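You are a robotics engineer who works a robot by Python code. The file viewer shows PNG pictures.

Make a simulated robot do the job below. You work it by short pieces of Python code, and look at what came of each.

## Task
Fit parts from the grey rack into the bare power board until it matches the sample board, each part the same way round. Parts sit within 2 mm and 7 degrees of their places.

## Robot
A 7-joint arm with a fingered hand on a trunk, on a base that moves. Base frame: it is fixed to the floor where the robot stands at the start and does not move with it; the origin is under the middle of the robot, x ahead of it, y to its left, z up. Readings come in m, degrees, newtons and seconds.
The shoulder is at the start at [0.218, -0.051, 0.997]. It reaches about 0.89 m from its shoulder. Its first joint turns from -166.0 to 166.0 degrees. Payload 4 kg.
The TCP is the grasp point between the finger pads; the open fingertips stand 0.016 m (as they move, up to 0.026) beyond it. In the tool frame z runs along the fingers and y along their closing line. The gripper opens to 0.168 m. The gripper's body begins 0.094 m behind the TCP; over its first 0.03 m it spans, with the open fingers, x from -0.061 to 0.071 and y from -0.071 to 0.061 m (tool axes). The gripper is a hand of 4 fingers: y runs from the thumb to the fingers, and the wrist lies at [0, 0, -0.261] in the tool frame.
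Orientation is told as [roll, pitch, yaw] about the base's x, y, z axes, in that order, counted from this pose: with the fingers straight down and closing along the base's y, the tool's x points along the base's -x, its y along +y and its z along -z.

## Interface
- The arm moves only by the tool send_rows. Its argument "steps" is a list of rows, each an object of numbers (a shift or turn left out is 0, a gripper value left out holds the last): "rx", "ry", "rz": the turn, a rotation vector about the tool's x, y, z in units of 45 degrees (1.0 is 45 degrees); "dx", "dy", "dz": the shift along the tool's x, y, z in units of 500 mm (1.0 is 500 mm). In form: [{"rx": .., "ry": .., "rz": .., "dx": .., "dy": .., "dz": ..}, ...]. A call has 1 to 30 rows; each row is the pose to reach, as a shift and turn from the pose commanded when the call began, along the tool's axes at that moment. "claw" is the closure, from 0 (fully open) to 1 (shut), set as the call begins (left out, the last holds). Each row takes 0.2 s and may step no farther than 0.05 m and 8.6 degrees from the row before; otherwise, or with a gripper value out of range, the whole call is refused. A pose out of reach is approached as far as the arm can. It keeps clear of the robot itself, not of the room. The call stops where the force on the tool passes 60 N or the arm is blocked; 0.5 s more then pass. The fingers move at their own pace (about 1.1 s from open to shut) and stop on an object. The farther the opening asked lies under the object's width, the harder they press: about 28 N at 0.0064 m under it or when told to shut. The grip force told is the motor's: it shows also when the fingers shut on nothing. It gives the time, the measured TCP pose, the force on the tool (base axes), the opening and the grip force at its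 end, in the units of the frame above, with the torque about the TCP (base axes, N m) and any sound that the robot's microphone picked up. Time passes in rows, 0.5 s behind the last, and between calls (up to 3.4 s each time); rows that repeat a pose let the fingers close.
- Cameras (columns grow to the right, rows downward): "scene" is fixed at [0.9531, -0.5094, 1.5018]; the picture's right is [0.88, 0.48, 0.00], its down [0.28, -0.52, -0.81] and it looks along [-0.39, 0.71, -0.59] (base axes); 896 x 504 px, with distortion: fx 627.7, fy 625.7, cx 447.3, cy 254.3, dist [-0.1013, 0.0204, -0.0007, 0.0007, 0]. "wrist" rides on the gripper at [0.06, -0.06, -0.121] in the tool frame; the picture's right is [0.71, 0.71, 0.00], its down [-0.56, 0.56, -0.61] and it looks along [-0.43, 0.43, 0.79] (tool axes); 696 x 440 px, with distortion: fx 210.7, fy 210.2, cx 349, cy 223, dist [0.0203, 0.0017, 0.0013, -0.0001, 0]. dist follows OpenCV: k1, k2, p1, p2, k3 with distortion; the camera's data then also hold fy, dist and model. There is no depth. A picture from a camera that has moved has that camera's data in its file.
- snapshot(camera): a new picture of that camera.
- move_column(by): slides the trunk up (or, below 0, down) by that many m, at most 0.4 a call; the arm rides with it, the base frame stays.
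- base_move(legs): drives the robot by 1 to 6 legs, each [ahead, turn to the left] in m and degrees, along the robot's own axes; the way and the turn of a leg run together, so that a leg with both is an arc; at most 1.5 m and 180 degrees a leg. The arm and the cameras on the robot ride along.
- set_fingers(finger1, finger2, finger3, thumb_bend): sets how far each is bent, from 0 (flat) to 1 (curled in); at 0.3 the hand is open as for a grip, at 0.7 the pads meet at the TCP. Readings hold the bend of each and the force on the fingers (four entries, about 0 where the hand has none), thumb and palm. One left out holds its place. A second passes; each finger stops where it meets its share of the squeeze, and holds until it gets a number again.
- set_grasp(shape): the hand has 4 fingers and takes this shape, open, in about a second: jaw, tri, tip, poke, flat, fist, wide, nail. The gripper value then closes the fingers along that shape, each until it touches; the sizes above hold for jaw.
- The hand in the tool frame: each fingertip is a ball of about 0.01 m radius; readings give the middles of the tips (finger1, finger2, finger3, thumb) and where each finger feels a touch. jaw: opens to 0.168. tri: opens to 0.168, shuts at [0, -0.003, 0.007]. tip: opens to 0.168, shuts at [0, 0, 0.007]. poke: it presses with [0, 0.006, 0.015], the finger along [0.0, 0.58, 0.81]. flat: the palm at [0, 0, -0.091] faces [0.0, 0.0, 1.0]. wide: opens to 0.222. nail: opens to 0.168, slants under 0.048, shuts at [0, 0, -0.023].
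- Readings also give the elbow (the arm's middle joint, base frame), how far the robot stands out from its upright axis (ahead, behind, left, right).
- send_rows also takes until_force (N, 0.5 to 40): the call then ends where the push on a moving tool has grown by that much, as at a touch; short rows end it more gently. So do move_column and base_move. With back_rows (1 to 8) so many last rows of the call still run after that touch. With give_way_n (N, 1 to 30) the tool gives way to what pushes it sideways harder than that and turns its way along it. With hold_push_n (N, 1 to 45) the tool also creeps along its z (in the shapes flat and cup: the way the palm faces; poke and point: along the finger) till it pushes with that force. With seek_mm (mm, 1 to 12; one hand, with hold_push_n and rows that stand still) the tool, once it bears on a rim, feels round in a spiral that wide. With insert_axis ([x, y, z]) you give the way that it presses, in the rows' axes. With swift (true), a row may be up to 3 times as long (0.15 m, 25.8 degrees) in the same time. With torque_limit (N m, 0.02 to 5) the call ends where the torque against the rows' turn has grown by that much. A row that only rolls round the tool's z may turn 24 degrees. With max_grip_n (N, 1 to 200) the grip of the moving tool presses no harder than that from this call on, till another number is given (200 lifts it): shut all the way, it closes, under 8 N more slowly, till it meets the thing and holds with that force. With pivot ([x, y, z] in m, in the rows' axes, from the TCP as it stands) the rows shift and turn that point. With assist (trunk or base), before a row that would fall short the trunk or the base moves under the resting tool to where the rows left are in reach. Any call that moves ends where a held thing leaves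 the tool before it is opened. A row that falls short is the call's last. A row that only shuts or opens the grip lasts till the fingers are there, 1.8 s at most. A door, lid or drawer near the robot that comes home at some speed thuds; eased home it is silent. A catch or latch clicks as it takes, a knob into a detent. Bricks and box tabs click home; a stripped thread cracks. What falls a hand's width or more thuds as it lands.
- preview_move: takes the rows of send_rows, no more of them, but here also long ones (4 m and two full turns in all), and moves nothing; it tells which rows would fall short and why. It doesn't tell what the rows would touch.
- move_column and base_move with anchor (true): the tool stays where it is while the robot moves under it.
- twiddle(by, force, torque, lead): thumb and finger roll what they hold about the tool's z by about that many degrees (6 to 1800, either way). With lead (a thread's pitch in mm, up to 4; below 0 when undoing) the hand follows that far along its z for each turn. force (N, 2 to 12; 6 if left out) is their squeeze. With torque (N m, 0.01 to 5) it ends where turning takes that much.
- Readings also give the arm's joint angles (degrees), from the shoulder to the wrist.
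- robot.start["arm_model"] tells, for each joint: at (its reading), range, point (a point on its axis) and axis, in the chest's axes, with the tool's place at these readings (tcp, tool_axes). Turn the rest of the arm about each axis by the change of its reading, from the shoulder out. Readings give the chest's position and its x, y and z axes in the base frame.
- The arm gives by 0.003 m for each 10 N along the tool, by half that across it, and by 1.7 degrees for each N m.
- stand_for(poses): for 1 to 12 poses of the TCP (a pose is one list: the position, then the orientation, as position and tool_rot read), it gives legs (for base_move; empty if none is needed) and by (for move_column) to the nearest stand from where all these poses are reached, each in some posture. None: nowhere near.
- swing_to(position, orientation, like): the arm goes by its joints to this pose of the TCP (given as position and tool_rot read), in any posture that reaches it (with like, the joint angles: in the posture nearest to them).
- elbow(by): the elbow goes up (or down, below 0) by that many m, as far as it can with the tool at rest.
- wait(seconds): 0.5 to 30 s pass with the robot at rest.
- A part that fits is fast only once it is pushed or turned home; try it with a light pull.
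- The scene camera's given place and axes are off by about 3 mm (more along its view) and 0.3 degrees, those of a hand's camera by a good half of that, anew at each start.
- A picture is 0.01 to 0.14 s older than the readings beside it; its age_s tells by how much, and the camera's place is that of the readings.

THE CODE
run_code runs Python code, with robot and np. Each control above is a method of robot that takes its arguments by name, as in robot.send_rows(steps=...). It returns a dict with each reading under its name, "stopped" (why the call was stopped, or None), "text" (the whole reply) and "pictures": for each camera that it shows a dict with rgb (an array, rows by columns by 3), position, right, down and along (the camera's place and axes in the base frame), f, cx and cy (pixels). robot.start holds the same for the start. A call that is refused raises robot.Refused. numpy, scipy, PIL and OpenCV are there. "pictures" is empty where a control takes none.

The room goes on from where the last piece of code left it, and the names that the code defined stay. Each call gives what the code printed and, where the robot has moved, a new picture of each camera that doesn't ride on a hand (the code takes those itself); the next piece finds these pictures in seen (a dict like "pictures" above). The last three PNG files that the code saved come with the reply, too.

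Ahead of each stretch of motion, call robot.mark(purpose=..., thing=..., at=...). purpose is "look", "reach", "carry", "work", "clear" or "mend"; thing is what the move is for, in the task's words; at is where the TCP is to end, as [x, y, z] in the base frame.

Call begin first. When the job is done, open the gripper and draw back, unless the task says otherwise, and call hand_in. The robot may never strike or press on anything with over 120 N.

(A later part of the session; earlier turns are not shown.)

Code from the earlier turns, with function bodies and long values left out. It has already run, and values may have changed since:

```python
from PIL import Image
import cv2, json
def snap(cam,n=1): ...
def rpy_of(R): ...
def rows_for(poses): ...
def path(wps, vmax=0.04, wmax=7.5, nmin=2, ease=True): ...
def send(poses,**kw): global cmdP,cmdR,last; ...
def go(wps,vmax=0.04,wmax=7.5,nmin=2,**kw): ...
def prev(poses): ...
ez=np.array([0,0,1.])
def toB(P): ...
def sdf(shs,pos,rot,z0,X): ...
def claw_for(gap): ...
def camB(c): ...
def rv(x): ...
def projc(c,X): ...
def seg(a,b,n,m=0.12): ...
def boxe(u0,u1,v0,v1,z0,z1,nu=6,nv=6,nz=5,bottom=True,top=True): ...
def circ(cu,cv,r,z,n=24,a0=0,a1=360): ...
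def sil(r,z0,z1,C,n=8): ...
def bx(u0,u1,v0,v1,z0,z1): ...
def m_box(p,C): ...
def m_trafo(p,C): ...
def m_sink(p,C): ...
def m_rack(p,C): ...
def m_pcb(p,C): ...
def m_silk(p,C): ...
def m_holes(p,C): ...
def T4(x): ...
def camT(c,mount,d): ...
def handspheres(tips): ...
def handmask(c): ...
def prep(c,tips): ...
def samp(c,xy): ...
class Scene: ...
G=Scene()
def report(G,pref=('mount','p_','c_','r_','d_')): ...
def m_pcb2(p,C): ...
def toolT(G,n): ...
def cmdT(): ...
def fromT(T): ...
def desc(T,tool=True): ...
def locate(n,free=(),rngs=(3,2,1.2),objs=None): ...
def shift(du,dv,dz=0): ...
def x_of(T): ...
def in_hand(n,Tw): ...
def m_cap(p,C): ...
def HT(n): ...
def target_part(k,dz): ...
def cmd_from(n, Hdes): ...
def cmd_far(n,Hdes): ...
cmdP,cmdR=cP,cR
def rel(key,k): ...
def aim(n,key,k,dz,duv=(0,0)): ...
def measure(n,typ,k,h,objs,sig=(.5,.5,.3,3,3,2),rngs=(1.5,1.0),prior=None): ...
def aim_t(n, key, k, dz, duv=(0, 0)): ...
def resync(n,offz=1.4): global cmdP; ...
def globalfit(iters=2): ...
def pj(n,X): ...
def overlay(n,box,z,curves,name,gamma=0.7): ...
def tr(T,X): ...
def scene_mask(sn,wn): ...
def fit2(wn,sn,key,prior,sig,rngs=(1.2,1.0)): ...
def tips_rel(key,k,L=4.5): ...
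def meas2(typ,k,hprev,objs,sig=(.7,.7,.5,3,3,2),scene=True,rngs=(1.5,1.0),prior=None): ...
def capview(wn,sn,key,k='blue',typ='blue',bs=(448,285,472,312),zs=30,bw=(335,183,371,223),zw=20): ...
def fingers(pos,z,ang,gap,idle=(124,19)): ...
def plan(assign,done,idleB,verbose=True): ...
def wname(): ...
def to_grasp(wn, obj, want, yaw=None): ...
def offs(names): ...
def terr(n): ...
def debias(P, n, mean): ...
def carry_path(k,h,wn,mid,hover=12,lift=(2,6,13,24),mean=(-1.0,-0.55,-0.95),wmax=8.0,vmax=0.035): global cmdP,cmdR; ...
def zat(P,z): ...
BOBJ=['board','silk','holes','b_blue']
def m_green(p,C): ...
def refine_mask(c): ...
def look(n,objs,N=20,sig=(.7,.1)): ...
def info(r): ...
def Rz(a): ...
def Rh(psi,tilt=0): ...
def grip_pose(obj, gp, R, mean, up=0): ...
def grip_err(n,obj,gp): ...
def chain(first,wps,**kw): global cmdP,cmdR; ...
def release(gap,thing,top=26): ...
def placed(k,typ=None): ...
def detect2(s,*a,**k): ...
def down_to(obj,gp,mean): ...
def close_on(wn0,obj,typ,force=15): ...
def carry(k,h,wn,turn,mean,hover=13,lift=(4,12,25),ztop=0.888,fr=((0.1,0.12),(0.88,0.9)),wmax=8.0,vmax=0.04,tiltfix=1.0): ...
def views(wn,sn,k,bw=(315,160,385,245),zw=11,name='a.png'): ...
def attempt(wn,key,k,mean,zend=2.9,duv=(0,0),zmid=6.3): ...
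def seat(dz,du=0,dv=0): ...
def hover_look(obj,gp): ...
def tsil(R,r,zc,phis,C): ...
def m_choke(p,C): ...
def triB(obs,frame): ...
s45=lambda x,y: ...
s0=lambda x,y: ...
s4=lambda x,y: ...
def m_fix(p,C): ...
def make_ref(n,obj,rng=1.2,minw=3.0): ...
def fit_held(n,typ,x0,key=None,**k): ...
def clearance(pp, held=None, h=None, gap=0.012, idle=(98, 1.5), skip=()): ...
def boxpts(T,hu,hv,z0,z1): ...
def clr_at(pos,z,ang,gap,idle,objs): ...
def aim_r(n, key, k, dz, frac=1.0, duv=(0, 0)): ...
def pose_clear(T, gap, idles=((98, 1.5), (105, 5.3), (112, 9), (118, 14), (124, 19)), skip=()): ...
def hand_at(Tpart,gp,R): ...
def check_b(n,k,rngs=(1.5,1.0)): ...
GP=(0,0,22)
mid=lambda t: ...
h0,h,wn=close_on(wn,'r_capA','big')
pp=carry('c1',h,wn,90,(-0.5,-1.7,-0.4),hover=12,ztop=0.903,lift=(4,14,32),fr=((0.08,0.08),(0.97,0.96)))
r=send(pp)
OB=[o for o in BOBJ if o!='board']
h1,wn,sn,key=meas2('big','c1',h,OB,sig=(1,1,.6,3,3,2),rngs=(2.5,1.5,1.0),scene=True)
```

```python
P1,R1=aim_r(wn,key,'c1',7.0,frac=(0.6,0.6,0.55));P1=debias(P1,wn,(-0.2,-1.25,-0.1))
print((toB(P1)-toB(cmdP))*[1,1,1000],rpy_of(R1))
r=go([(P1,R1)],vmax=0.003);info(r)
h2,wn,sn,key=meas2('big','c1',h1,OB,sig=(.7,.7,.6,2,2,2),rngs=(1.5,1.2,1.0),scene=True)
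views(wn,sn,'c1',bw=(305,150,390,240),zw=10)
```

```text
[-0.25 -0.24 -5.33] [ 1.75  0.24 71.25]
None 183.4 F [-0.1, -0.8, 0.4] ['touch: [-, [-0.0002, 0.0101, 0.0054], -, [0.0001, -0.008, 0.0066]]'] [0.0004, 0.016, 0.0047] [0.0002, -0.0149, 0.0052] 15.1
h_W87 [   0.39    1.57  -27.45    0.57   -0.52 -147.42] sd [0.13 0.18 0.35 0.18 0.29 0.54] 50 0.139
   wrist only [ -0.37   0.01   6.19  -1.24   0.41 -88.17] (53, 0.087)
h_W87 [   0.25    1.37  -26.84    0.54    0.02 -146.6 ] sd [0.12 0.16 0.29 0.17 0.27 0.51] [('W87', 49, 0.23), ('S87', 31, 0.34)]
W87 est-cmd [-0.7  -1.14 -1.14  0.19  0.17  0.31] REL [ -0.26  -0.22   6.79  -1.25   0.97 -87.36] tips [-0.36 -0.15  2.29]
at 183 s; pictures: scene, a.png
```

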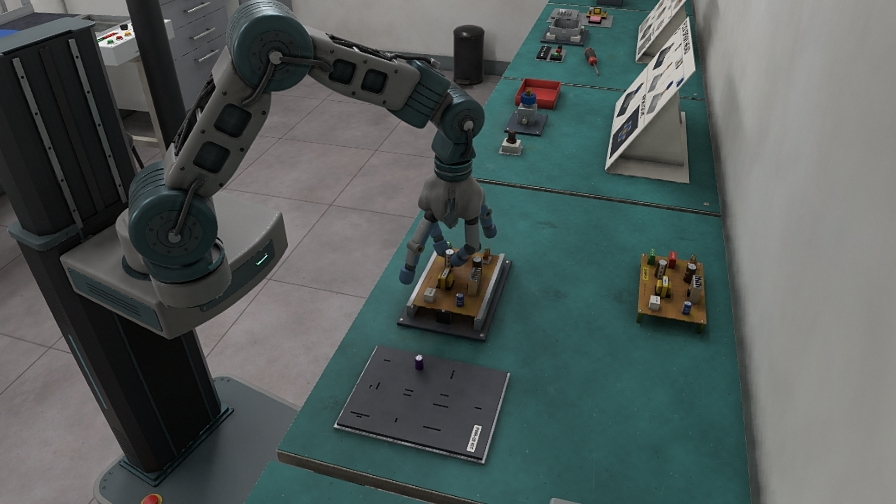

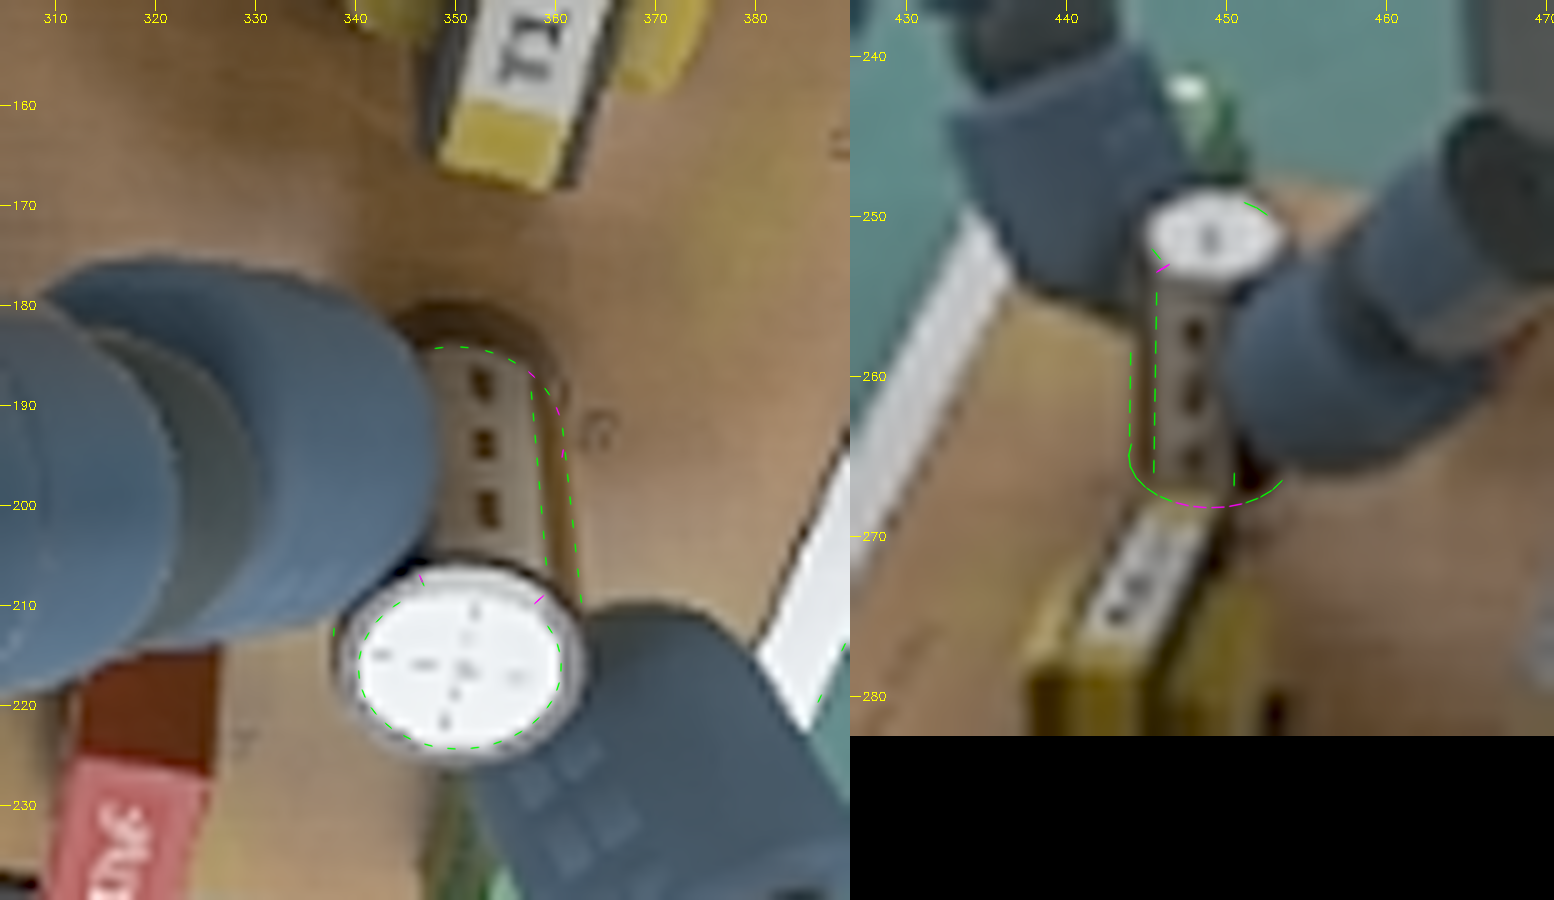

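```python
hw=np.array([0.39,1.57,-27.45,0.57,-0.52,-147.42]);G.x[key]=0.75*hw+0.25*h2;hs=G.x[key].copy();print(tips_rel(key,'c1'))
r=attempt(wn,key,'c1',(-0.55,-1.15,-0.7))
h3,wn,sn,key=meas2('big','c1',hs,OB,sig=(.7,.7,.8,2,2,2),rngs=(1.8,1.2,1.0),scene=False)
views(wn,sn,'c1',bw=(305,150,390,240),zw=10)
```

```text
[-0.44 -0.    1.84]
shift [ 0.28  0.01 -0.44] [6.3, 4.6, 2.9, 2.9, 2.9]
None 184.5 F [-0.3, -0.1, 2.6] ['mean force: [0.12, -0.12, 2.77]', 'touch: [-, [-0.0002, 0.0101, 0.0051], -, [-0.0006, -0.0076, 0.0053]]'] [0.0004, 0.016, 0.0047] [0.0002, -0.0149, 0.0052] 15.1
h_W88 [   0.05    1.41  -27.14    0.36   -1.24 -147.97] sd [0.14 0.18 0.37 0.17 0.29 0.47] 50 0.124
   wrist only [  0.06  -0.85   3.91  -1.32  -0.29 -88.71] (52, 0.108)
W88 est-cmd [-0.6  -1.67  0.15  0.09  0.06  0.31] REL [  0.06  -0.85   3.91  -1.32  -0.29 -88.71] tips [-0.04 -0.88 -0.59]
at 185 s; pictures: scene, a.png
```

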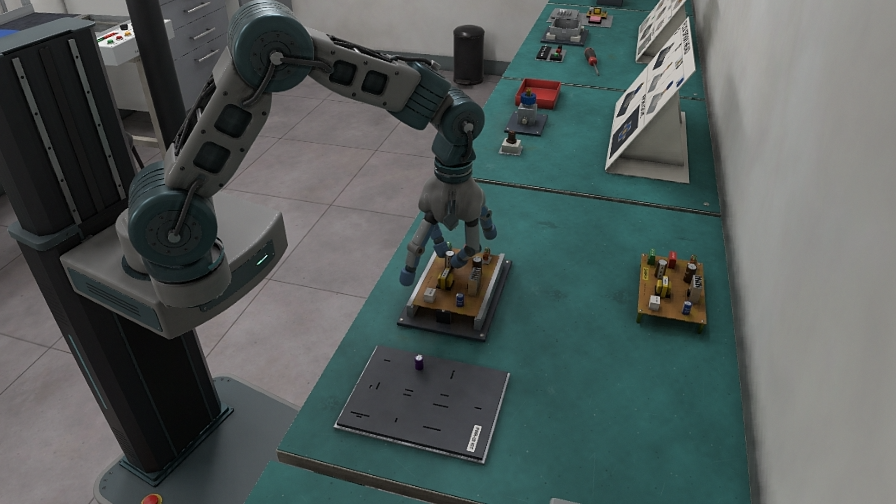

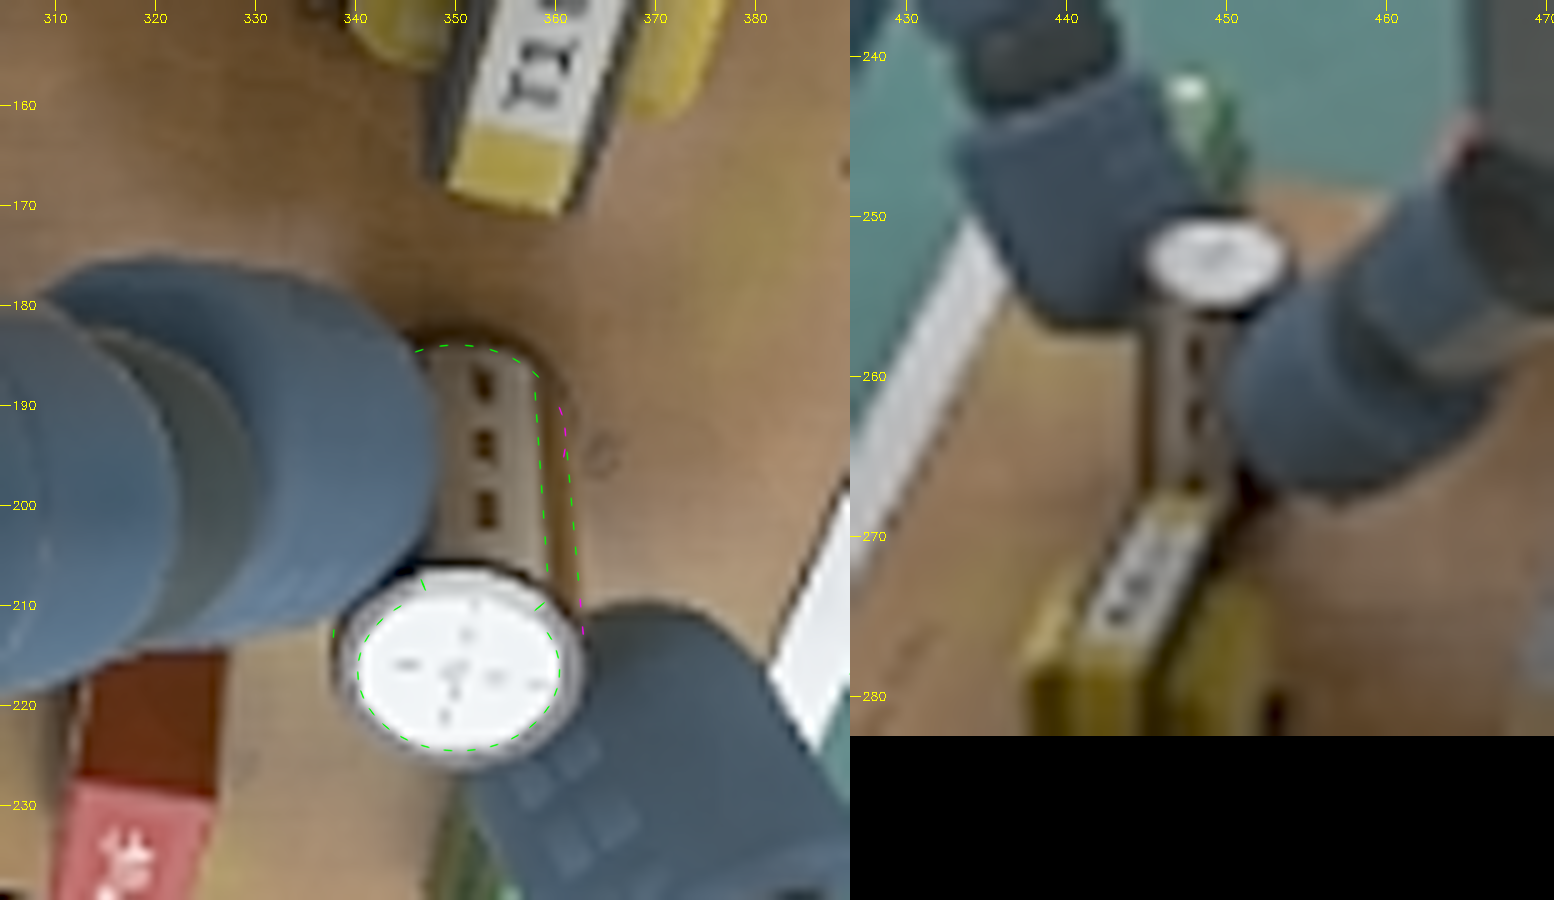

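```python
Ps=[shift(0,0.2,1.6),shift(0,1.0,1.7),shift(0,1.0,0.8),shift(0,1.0,0),shift(0,1.0,0),shift(0,1.0,0)]
robot.mark(purpose='mend',thing='large capacitor',at=[float(a) for a in Ps[-1]])
r=send([(p,cmdR) for p in Ps]);info(r)
h3,wn,sn,key=meas2('big','c1',hs,OB,sig=(.7,.7,.8,2,2,2),rngs=(1.8,1.2,1.0),scene=False)
views(wn,sn,'c1',bw=(305,150,390,240),zw=10)
```

```text
None 185.9 F [-0.4, -0.4, -0.2] ['mean force: [-0.44, -0.33, 0.11]', 'touch: [-, [0.0007, 0.0099, 0.0053], -, [0.0007, -0.008, 0.0059]]'] [0.0004, 0.016, 0.0047] [0.0002, -0.0149, 0.0052] 15.0
h_W89 [   0.44    1.47  -27.42    0.6    -0.44 -147.97] sd [0.14 0.19 0.38 0.18 0.29 0.55] 50 0.197
   wrist only [ -0.14   0.47   2.5   -1.23   0.47 -88.68] (50, 0.133)
W89 est-cmd [-0.85 -1.69 -0.98  0.2   0.18  0.35] REL [ -0.14   0.47   2.5   -1.23   0.47 -88.68] tips [-0.24  0.51 -2.  ]
at 186 s; pictures: scene, a.png
```

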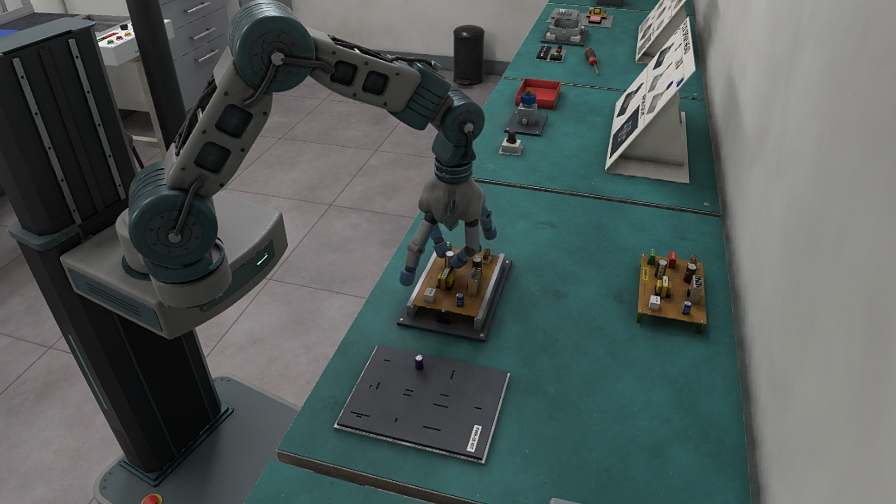

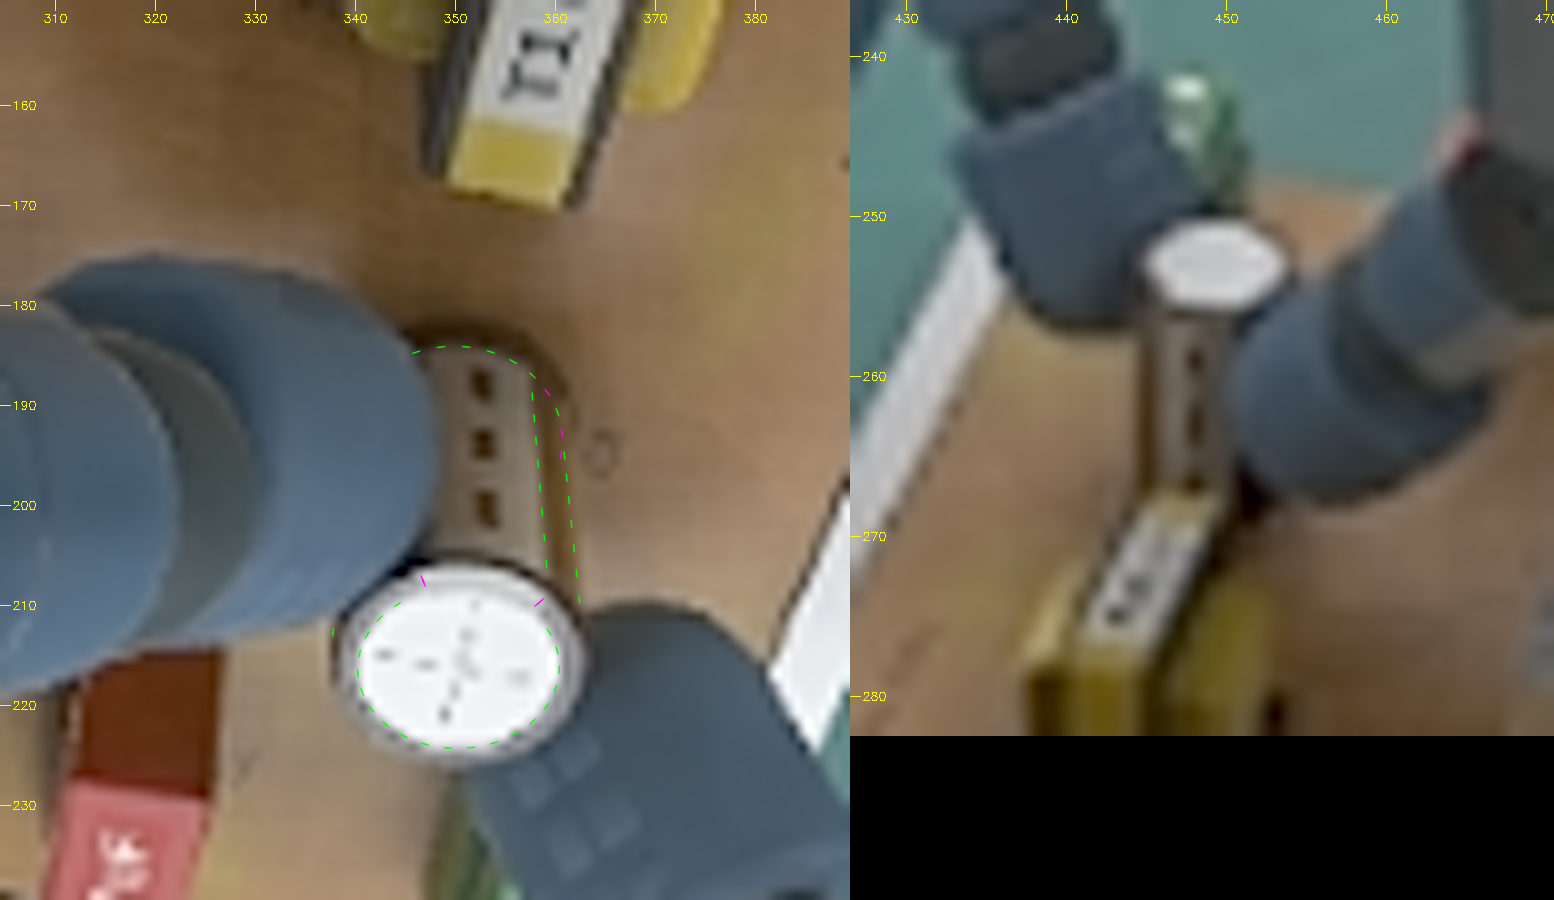

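```python
robot.mark(purpose='work',thing='large capacitor',at=[float(a) for a in shift(0.1,-0.3,-4.0)])
r=seat(4.0,0.1,-0.3)
h4,wn,sn,key=meas2('big','c1',hs,OB,sig=(.7,.7,.8,2,2,2),rngs=(1.8,1.2,1.0),scene=False)
views(wn,sn,'c1',bw=(305,150,390,240),zw=10)
print(pose_clear(HT(wn),26))
```

```text
None 186.8 F [-0.1, 0.2, 3.1] ['mean force: [-0.87, -0.14, 3.13]', 'touch: [-, [0.0004, 0.0101, 0.0059], -, [0.0003, -0.0085, 0.006]]'] [0.0004, 0.016, 0.0047] [0.0002, -0.0149, 0.0052] 15.3
h_W90 [   0.6     1.25  -27.36    1.38   -0.73 -149.44] sd [0.14 0.19 0.37 0.17 0.29 0.5 ] 50 0.176
   wrist only [  0.28   0.71  -0.35  -0.45   0.06 -90.19] (49, 0.122)
W90 est-cmd [-0.82 -1.15  0.13  0.15  0.22  0.31] REL [  0.28   0.71  -0.35  -0.45   0.06 -90.19] tips [ 0.24  0.71 -4.85]
({'b_green': 6.4, 'b_trafo': 10.3, 'b_c2': 7.0, 'b_choke': 19.6, 'b_red': 24.8, 'b_relay': 22.3, 'b_sink': 7.4}, 843.4)
at 187 s; pictures: scene, a.png
```

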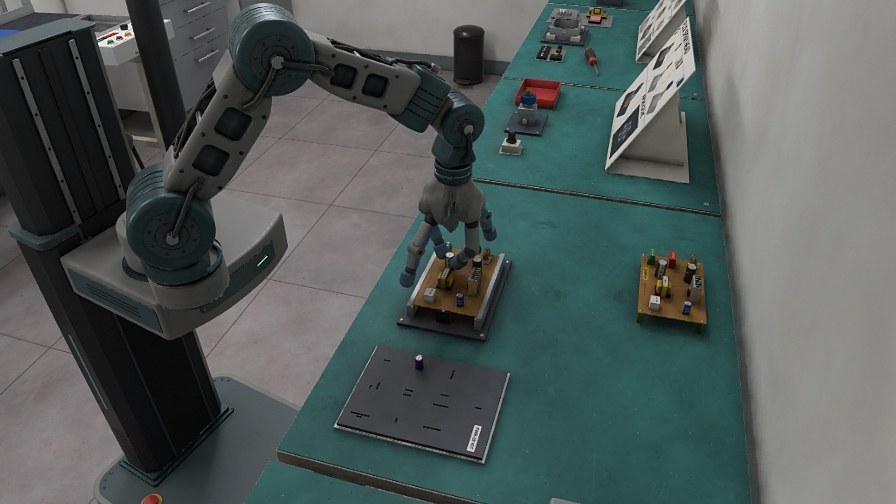

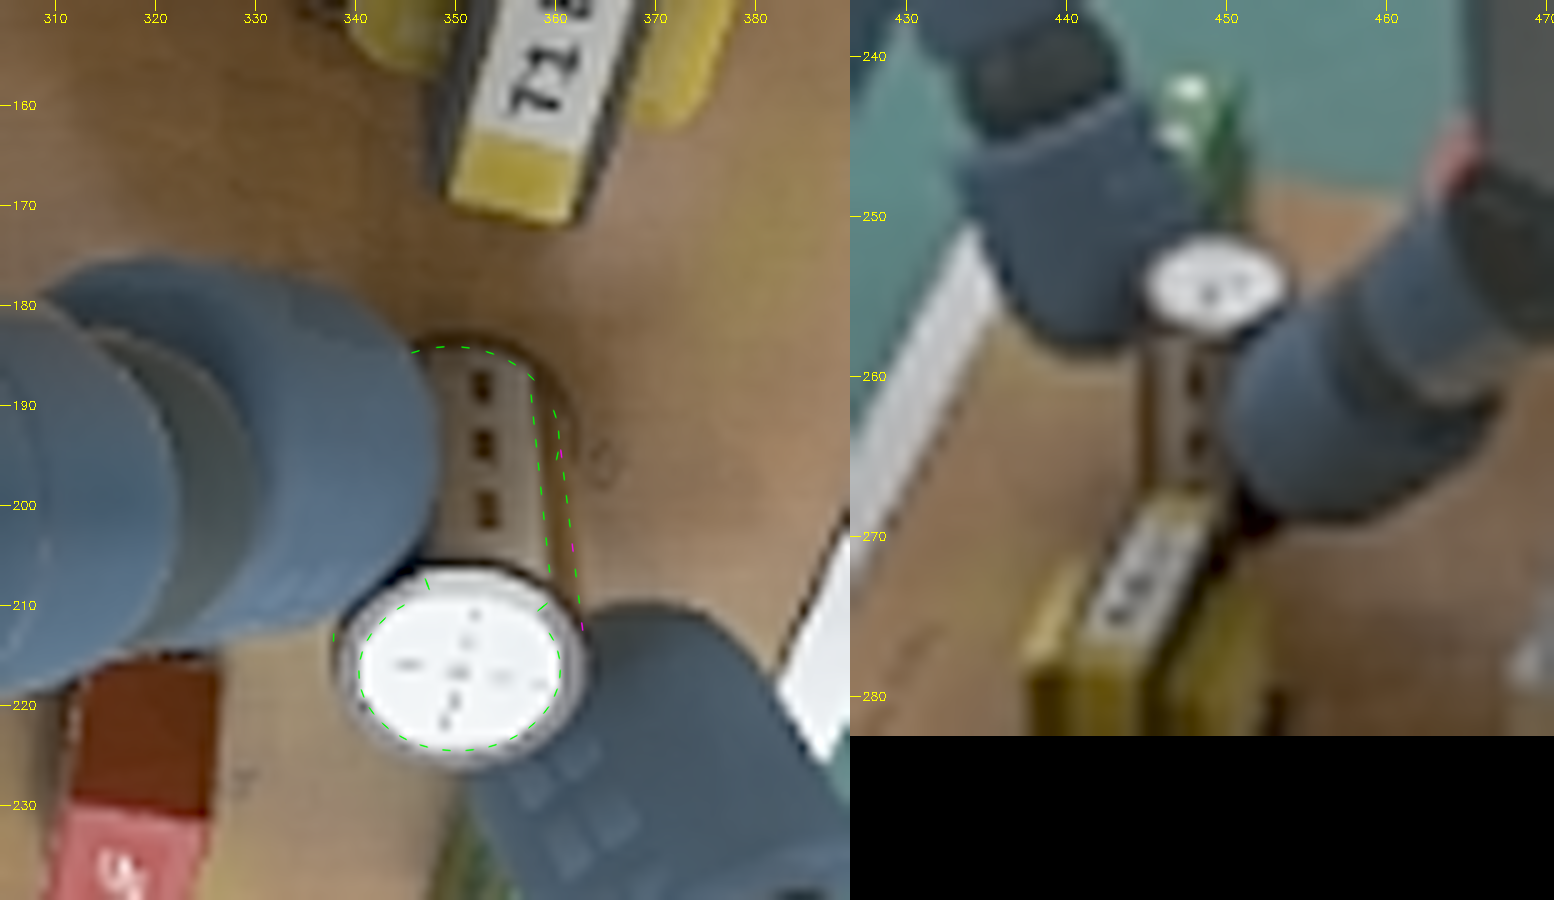

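```python
p0=cmdP.copy();R_=cmdR.copy()
robot.mark(purpose='clear',thing='large capacitor',at=[float(a) for a in p0+ez*0.055])
r=send([(p0+ez*z/1000,R_) for z in(0,3,14,32,48,55)],claw=claw_for(0.026));info(r)
placed('c1')
wn=wname();c=look(wn,BOBJ);print(wn,locate(wn,objs=[o for o in BOBJ if o!='board']))
WF1=wn
Image.fromarray(G.draw(wn,(240,60,480,270),5,None)).save('a.png')
```

```text
None 189.0 F [0.3, 0.2, -0.2] [] [-0.0005, 0.0228, 0.0069] [-0.0002, -0.0231, 0.0055] 0.0
W91 (77, 0.209)
at 189 s; pictures: scene, a.png
```

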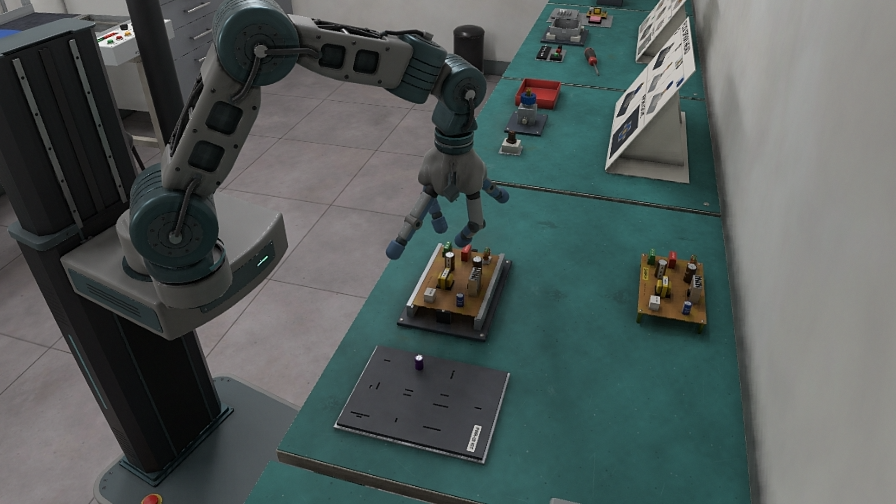

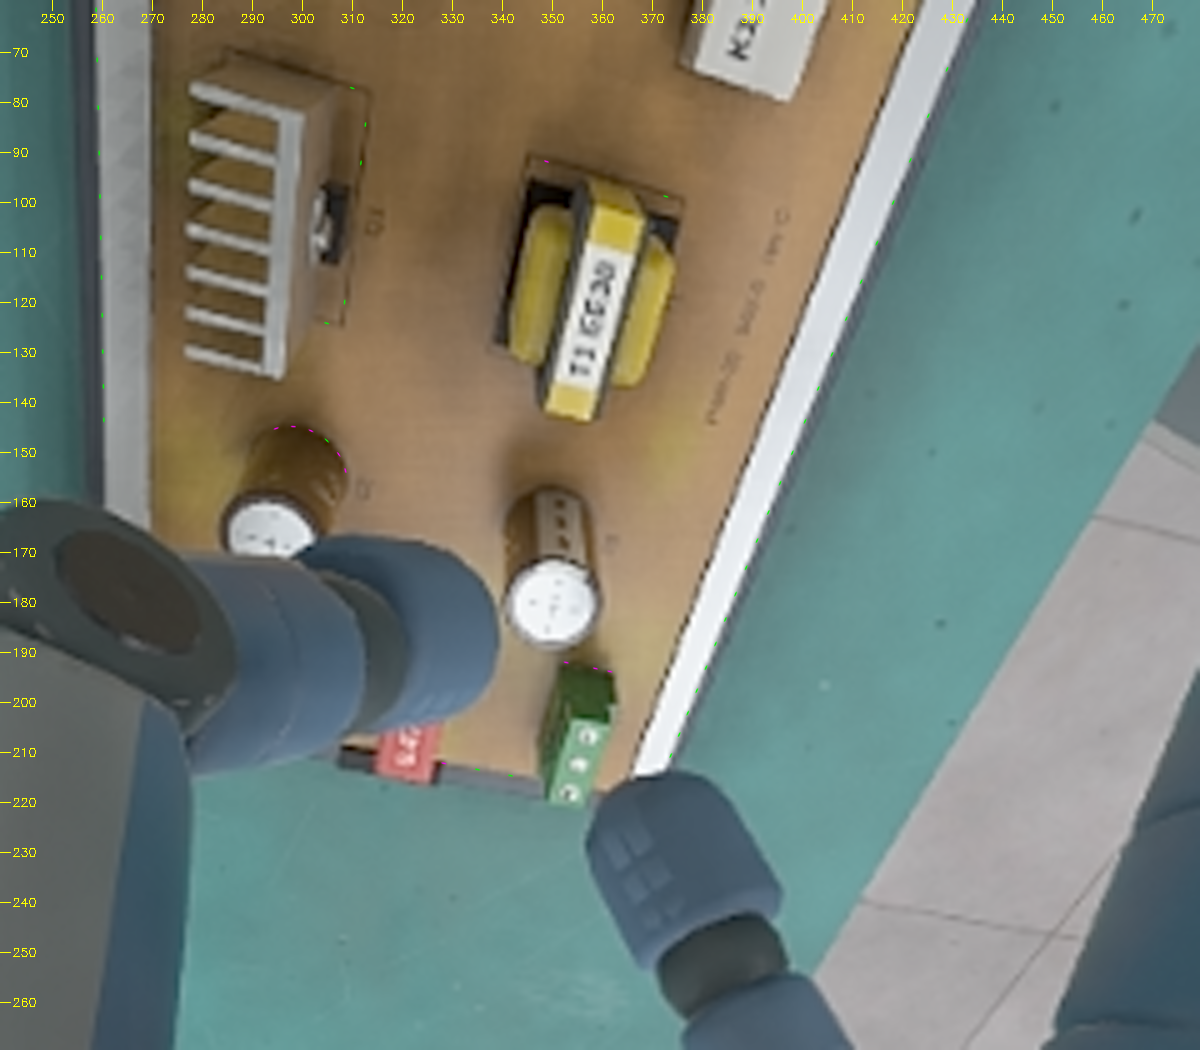

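```python
Pe=shift(-45,25,55)
pp=path([(shift(-12,6,30),cmdR),(Pe,cmdR)],vmax=0.03)
t=robot.preview_move(steps=rows_for(pp))['text'];print(t)
robot.mark(purpose='clear',thing='power board',at=[float(a) for a in Pe])
r=send(pp,claw=0.0);info(r)
wn=wname();c=look(wn,BOBJ);print(wn,locate(wn,objs=[o for o in BOBJ if o!='board']));WF2=wn
Image.fromarray(c['rgb'].astype(np.uint8)[20:260,200:440]).resize((1200,1200),Image.BICUBIC).save('a.png') if False else None
Image.fromarray(G.draw(wn,(200,10,440,250),5,None)).save('a.png')
S=snap('scene',16)
im=np.clip(S['rgb'],0,255).astype(np.uint8)
a=cv2.resize(im[228:345,392:520],None,fx=7,fy=7,interpolation=cv2.INTER_CUBIC);b=cv2.resize(im[228:345,612:730],None,fx=7,fy=7,interpolation=cv2.INTER_CUBIC)
Image.fromarray(np.hstack([a,b])).save('b.png')
```

```text
every row is in reach
fingertips at the last pose, as now bent (base frame): [[0.453, 0.155, 0.983], [0.472, 0.279, 0.964], [0.533, 0.39, 0.981], [0.514, 0.265, 0.963]]
None 190.4 F [0.5, -0.1, -0.3] [] [-0.0002, 0.0936, 0.0071] [-0.0002, -0.0933, 0.0065] 0.1
W92 (77, 0.141)
at 190 s; pictures: scene, a.png, b.png
```

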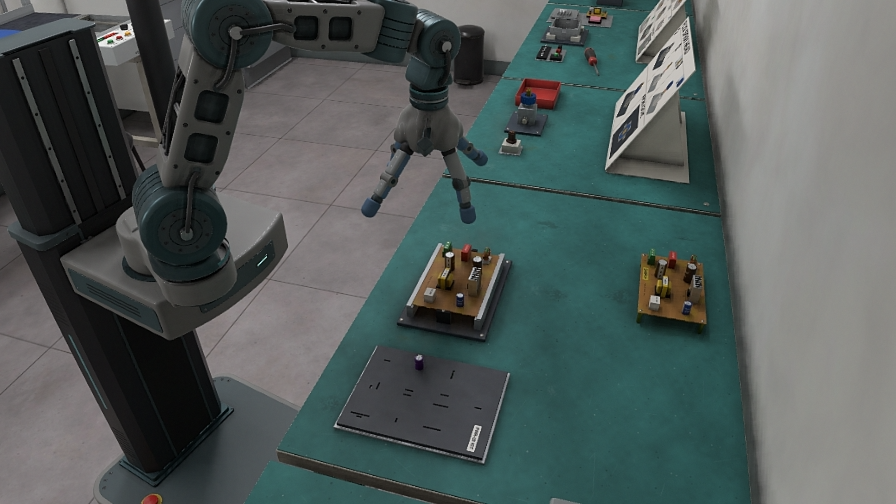

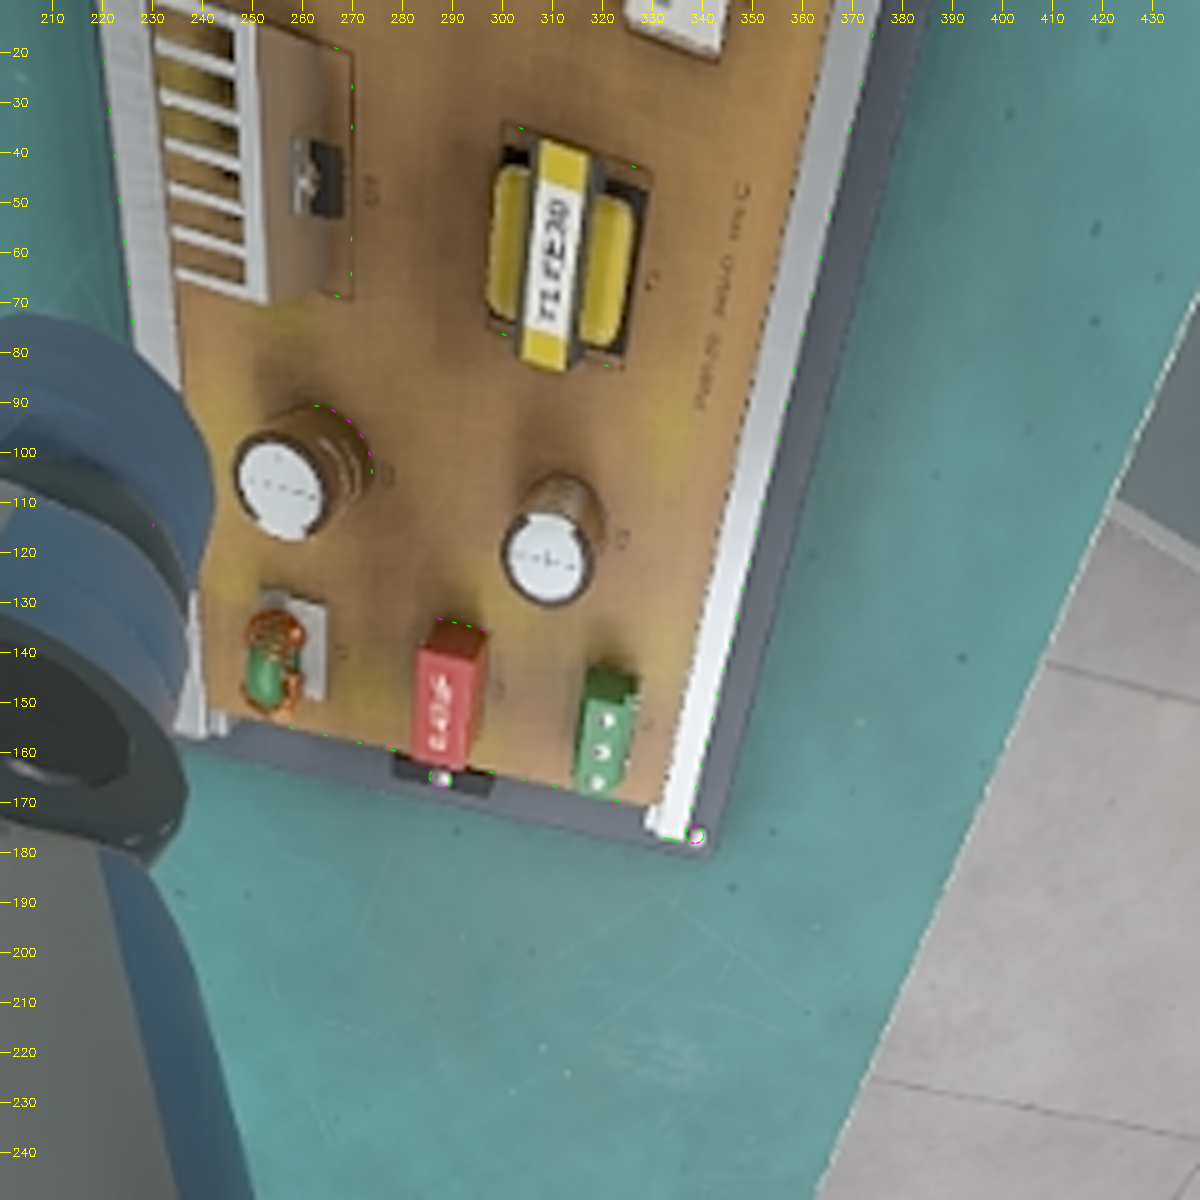

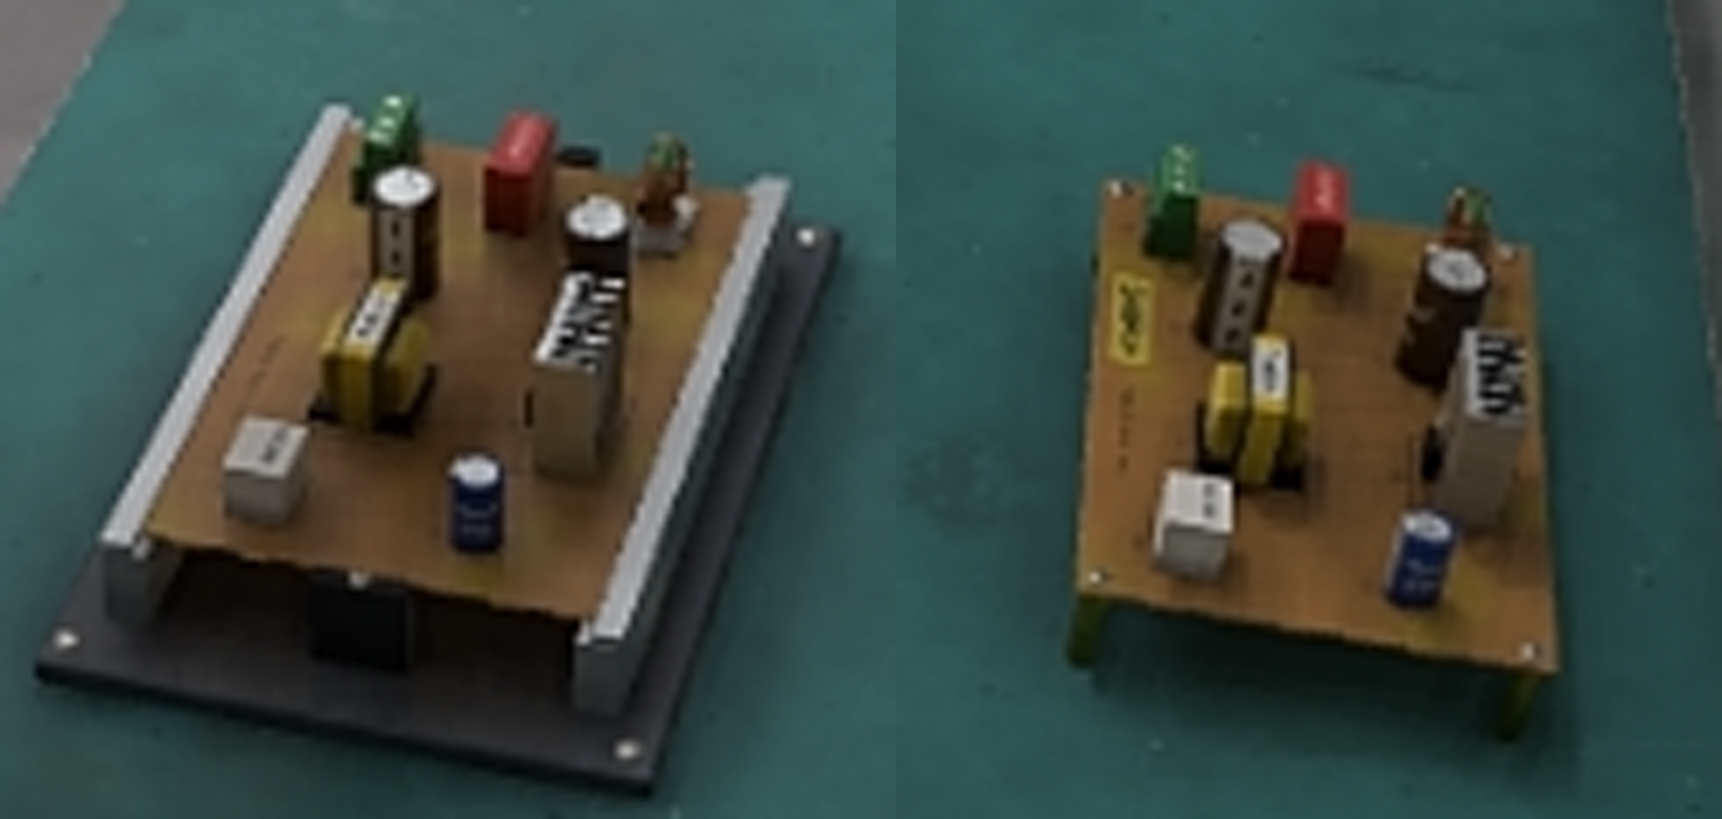

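```python
bs=[b for b in BOBJ if b.startswith('b_')]
G.cams['SF']=(prep(S,None),list(BOBJ));G.add('c_SF',G.x['c_S0'],1e-5)
vw={'blue':['W74','W82',WF1],'green':['W65',WF1,WF2,'W74'],'trafo':['W82',WF1,WF2],'c2':['W57','W65','W82',WF1,WF2],'choke':['W57','W65',WF2],'red':['W65',WF1,WF2],'relay':['W74',WF1,WF2],'sink':['W82',WF1,WF2],'c1':[WF1,WF2]}
for k,ns in vw.items():
    try: check_b(ns+['SF'],k,rngs=(1.5,1.0,1.0))
    except Exception as ex: print(k,'err',ex)
G.useb=True;keep=G.obs;G.obs=[];G.detect(1.2,names=['SF']);Image.fromarray(G.draw('SF',(410,235,505,320),13,None)).save('a.png');G.obs=keep;G.useb=False
```

```text
b_blue [-0.41 -0.51  0.75  1.87  0.13 -1.55] sd [0.04 0.05 0.07 0.15 0.14 0.62] [('W74', 64, 0.32), ('W91', 37, 0.29), ('SF', 64, 0.25)]
b_green [ 0.44 -0.27  0.04 -0.95 -2.21  1.22] sd [0.04 0.07 0.04 0.19 0.14 0.14] [('W65', 94, 0.25), ('W91', 119, 0.33), ('W92', 96, 0.31), ('SF', 96, 0.4)]
b_trafo [-0.65  0.06  0.02 -0.15  0.55  0.23] sd [0.03 0.03 0.07 0.11 0.09 0.11] [('W82', 41, 0.14), ('W91', 56, 0.26), ('W92', 51, 0.21), ('SF', 77, 0.24)]
b_c2 [-0.83 -0.56  0.25  0.62  0.21 -0.69] sd [0.03 0.04 0.04 0.08 0.09 0.27] [('W57', 49, 0.25), ('W65', 71, 0.37), ('W82', 60, 0.35), ('W91', 29, 0.38), ('W92', 63, 0.3), ('SF', 39, 0.38)]
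b_choke [-0.26 -0.02 -0.1  -0.52  0.47 -0.15] sd [0.02 0.04 0.05 0.26 0.1  0.15] [('W57', 98, 0.42), ('W65', 103, 0.4), ('W92', 96, 0.35), ('SF', 99, 0.38)]
b_red [-0.65 -0.58 -0.14 -0.29  0.01 -0.22] sd [0.05 0.07 0.06 0.22 0.18 0.15] [('W65', 63, 0.31), ('W91', 15, 0.23), ('W92', 72, 0.34), ('SF', 71, 0.3)]
b_relay [-0.23 -0.1   0.6   0.77 -0.53 -0.47] sd [0.04 0.04 0.06 0.18 0.17 0.17] [('W74', 60, 0.21), ('W91', 44, 0.14), ('W92', 25, 0.14), ('SF', 68, 0.29)]
b_sink [ 0.36 -0.12 -0.05 -0.36 -0.35  0.33] sd [0.05 0.03 0.05 0.07 0.09 0.08] [('W82', 77, 0.21), ('W91', 75, 0.24), ('W92', 82, 0.17), ('SF', 93, 0.46)]
b_c1 [ 0.    0.3  -0.17 -0.35  0.02  0.09] sd [0.05 0.07 0.13 0.12 0.17 0.37] [('W91', 70, 0.33), ('W92', 38, 0.29), ('SF', 61, 0.22)]
at 190 s; pictures: a.png
```

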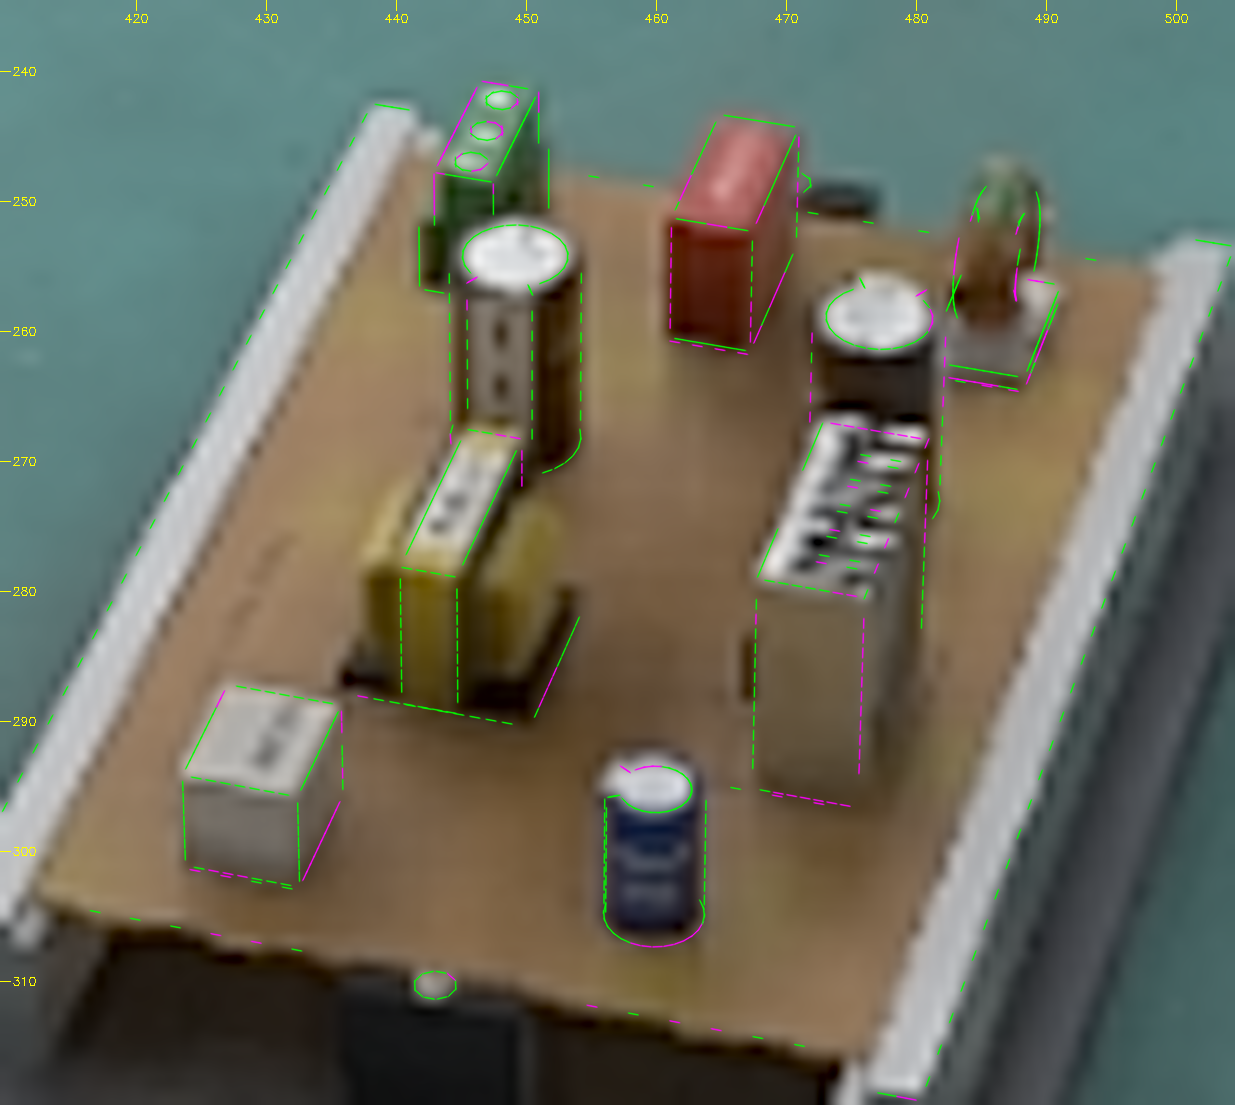

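Request:
hand_in()

```text
Handed in.
```

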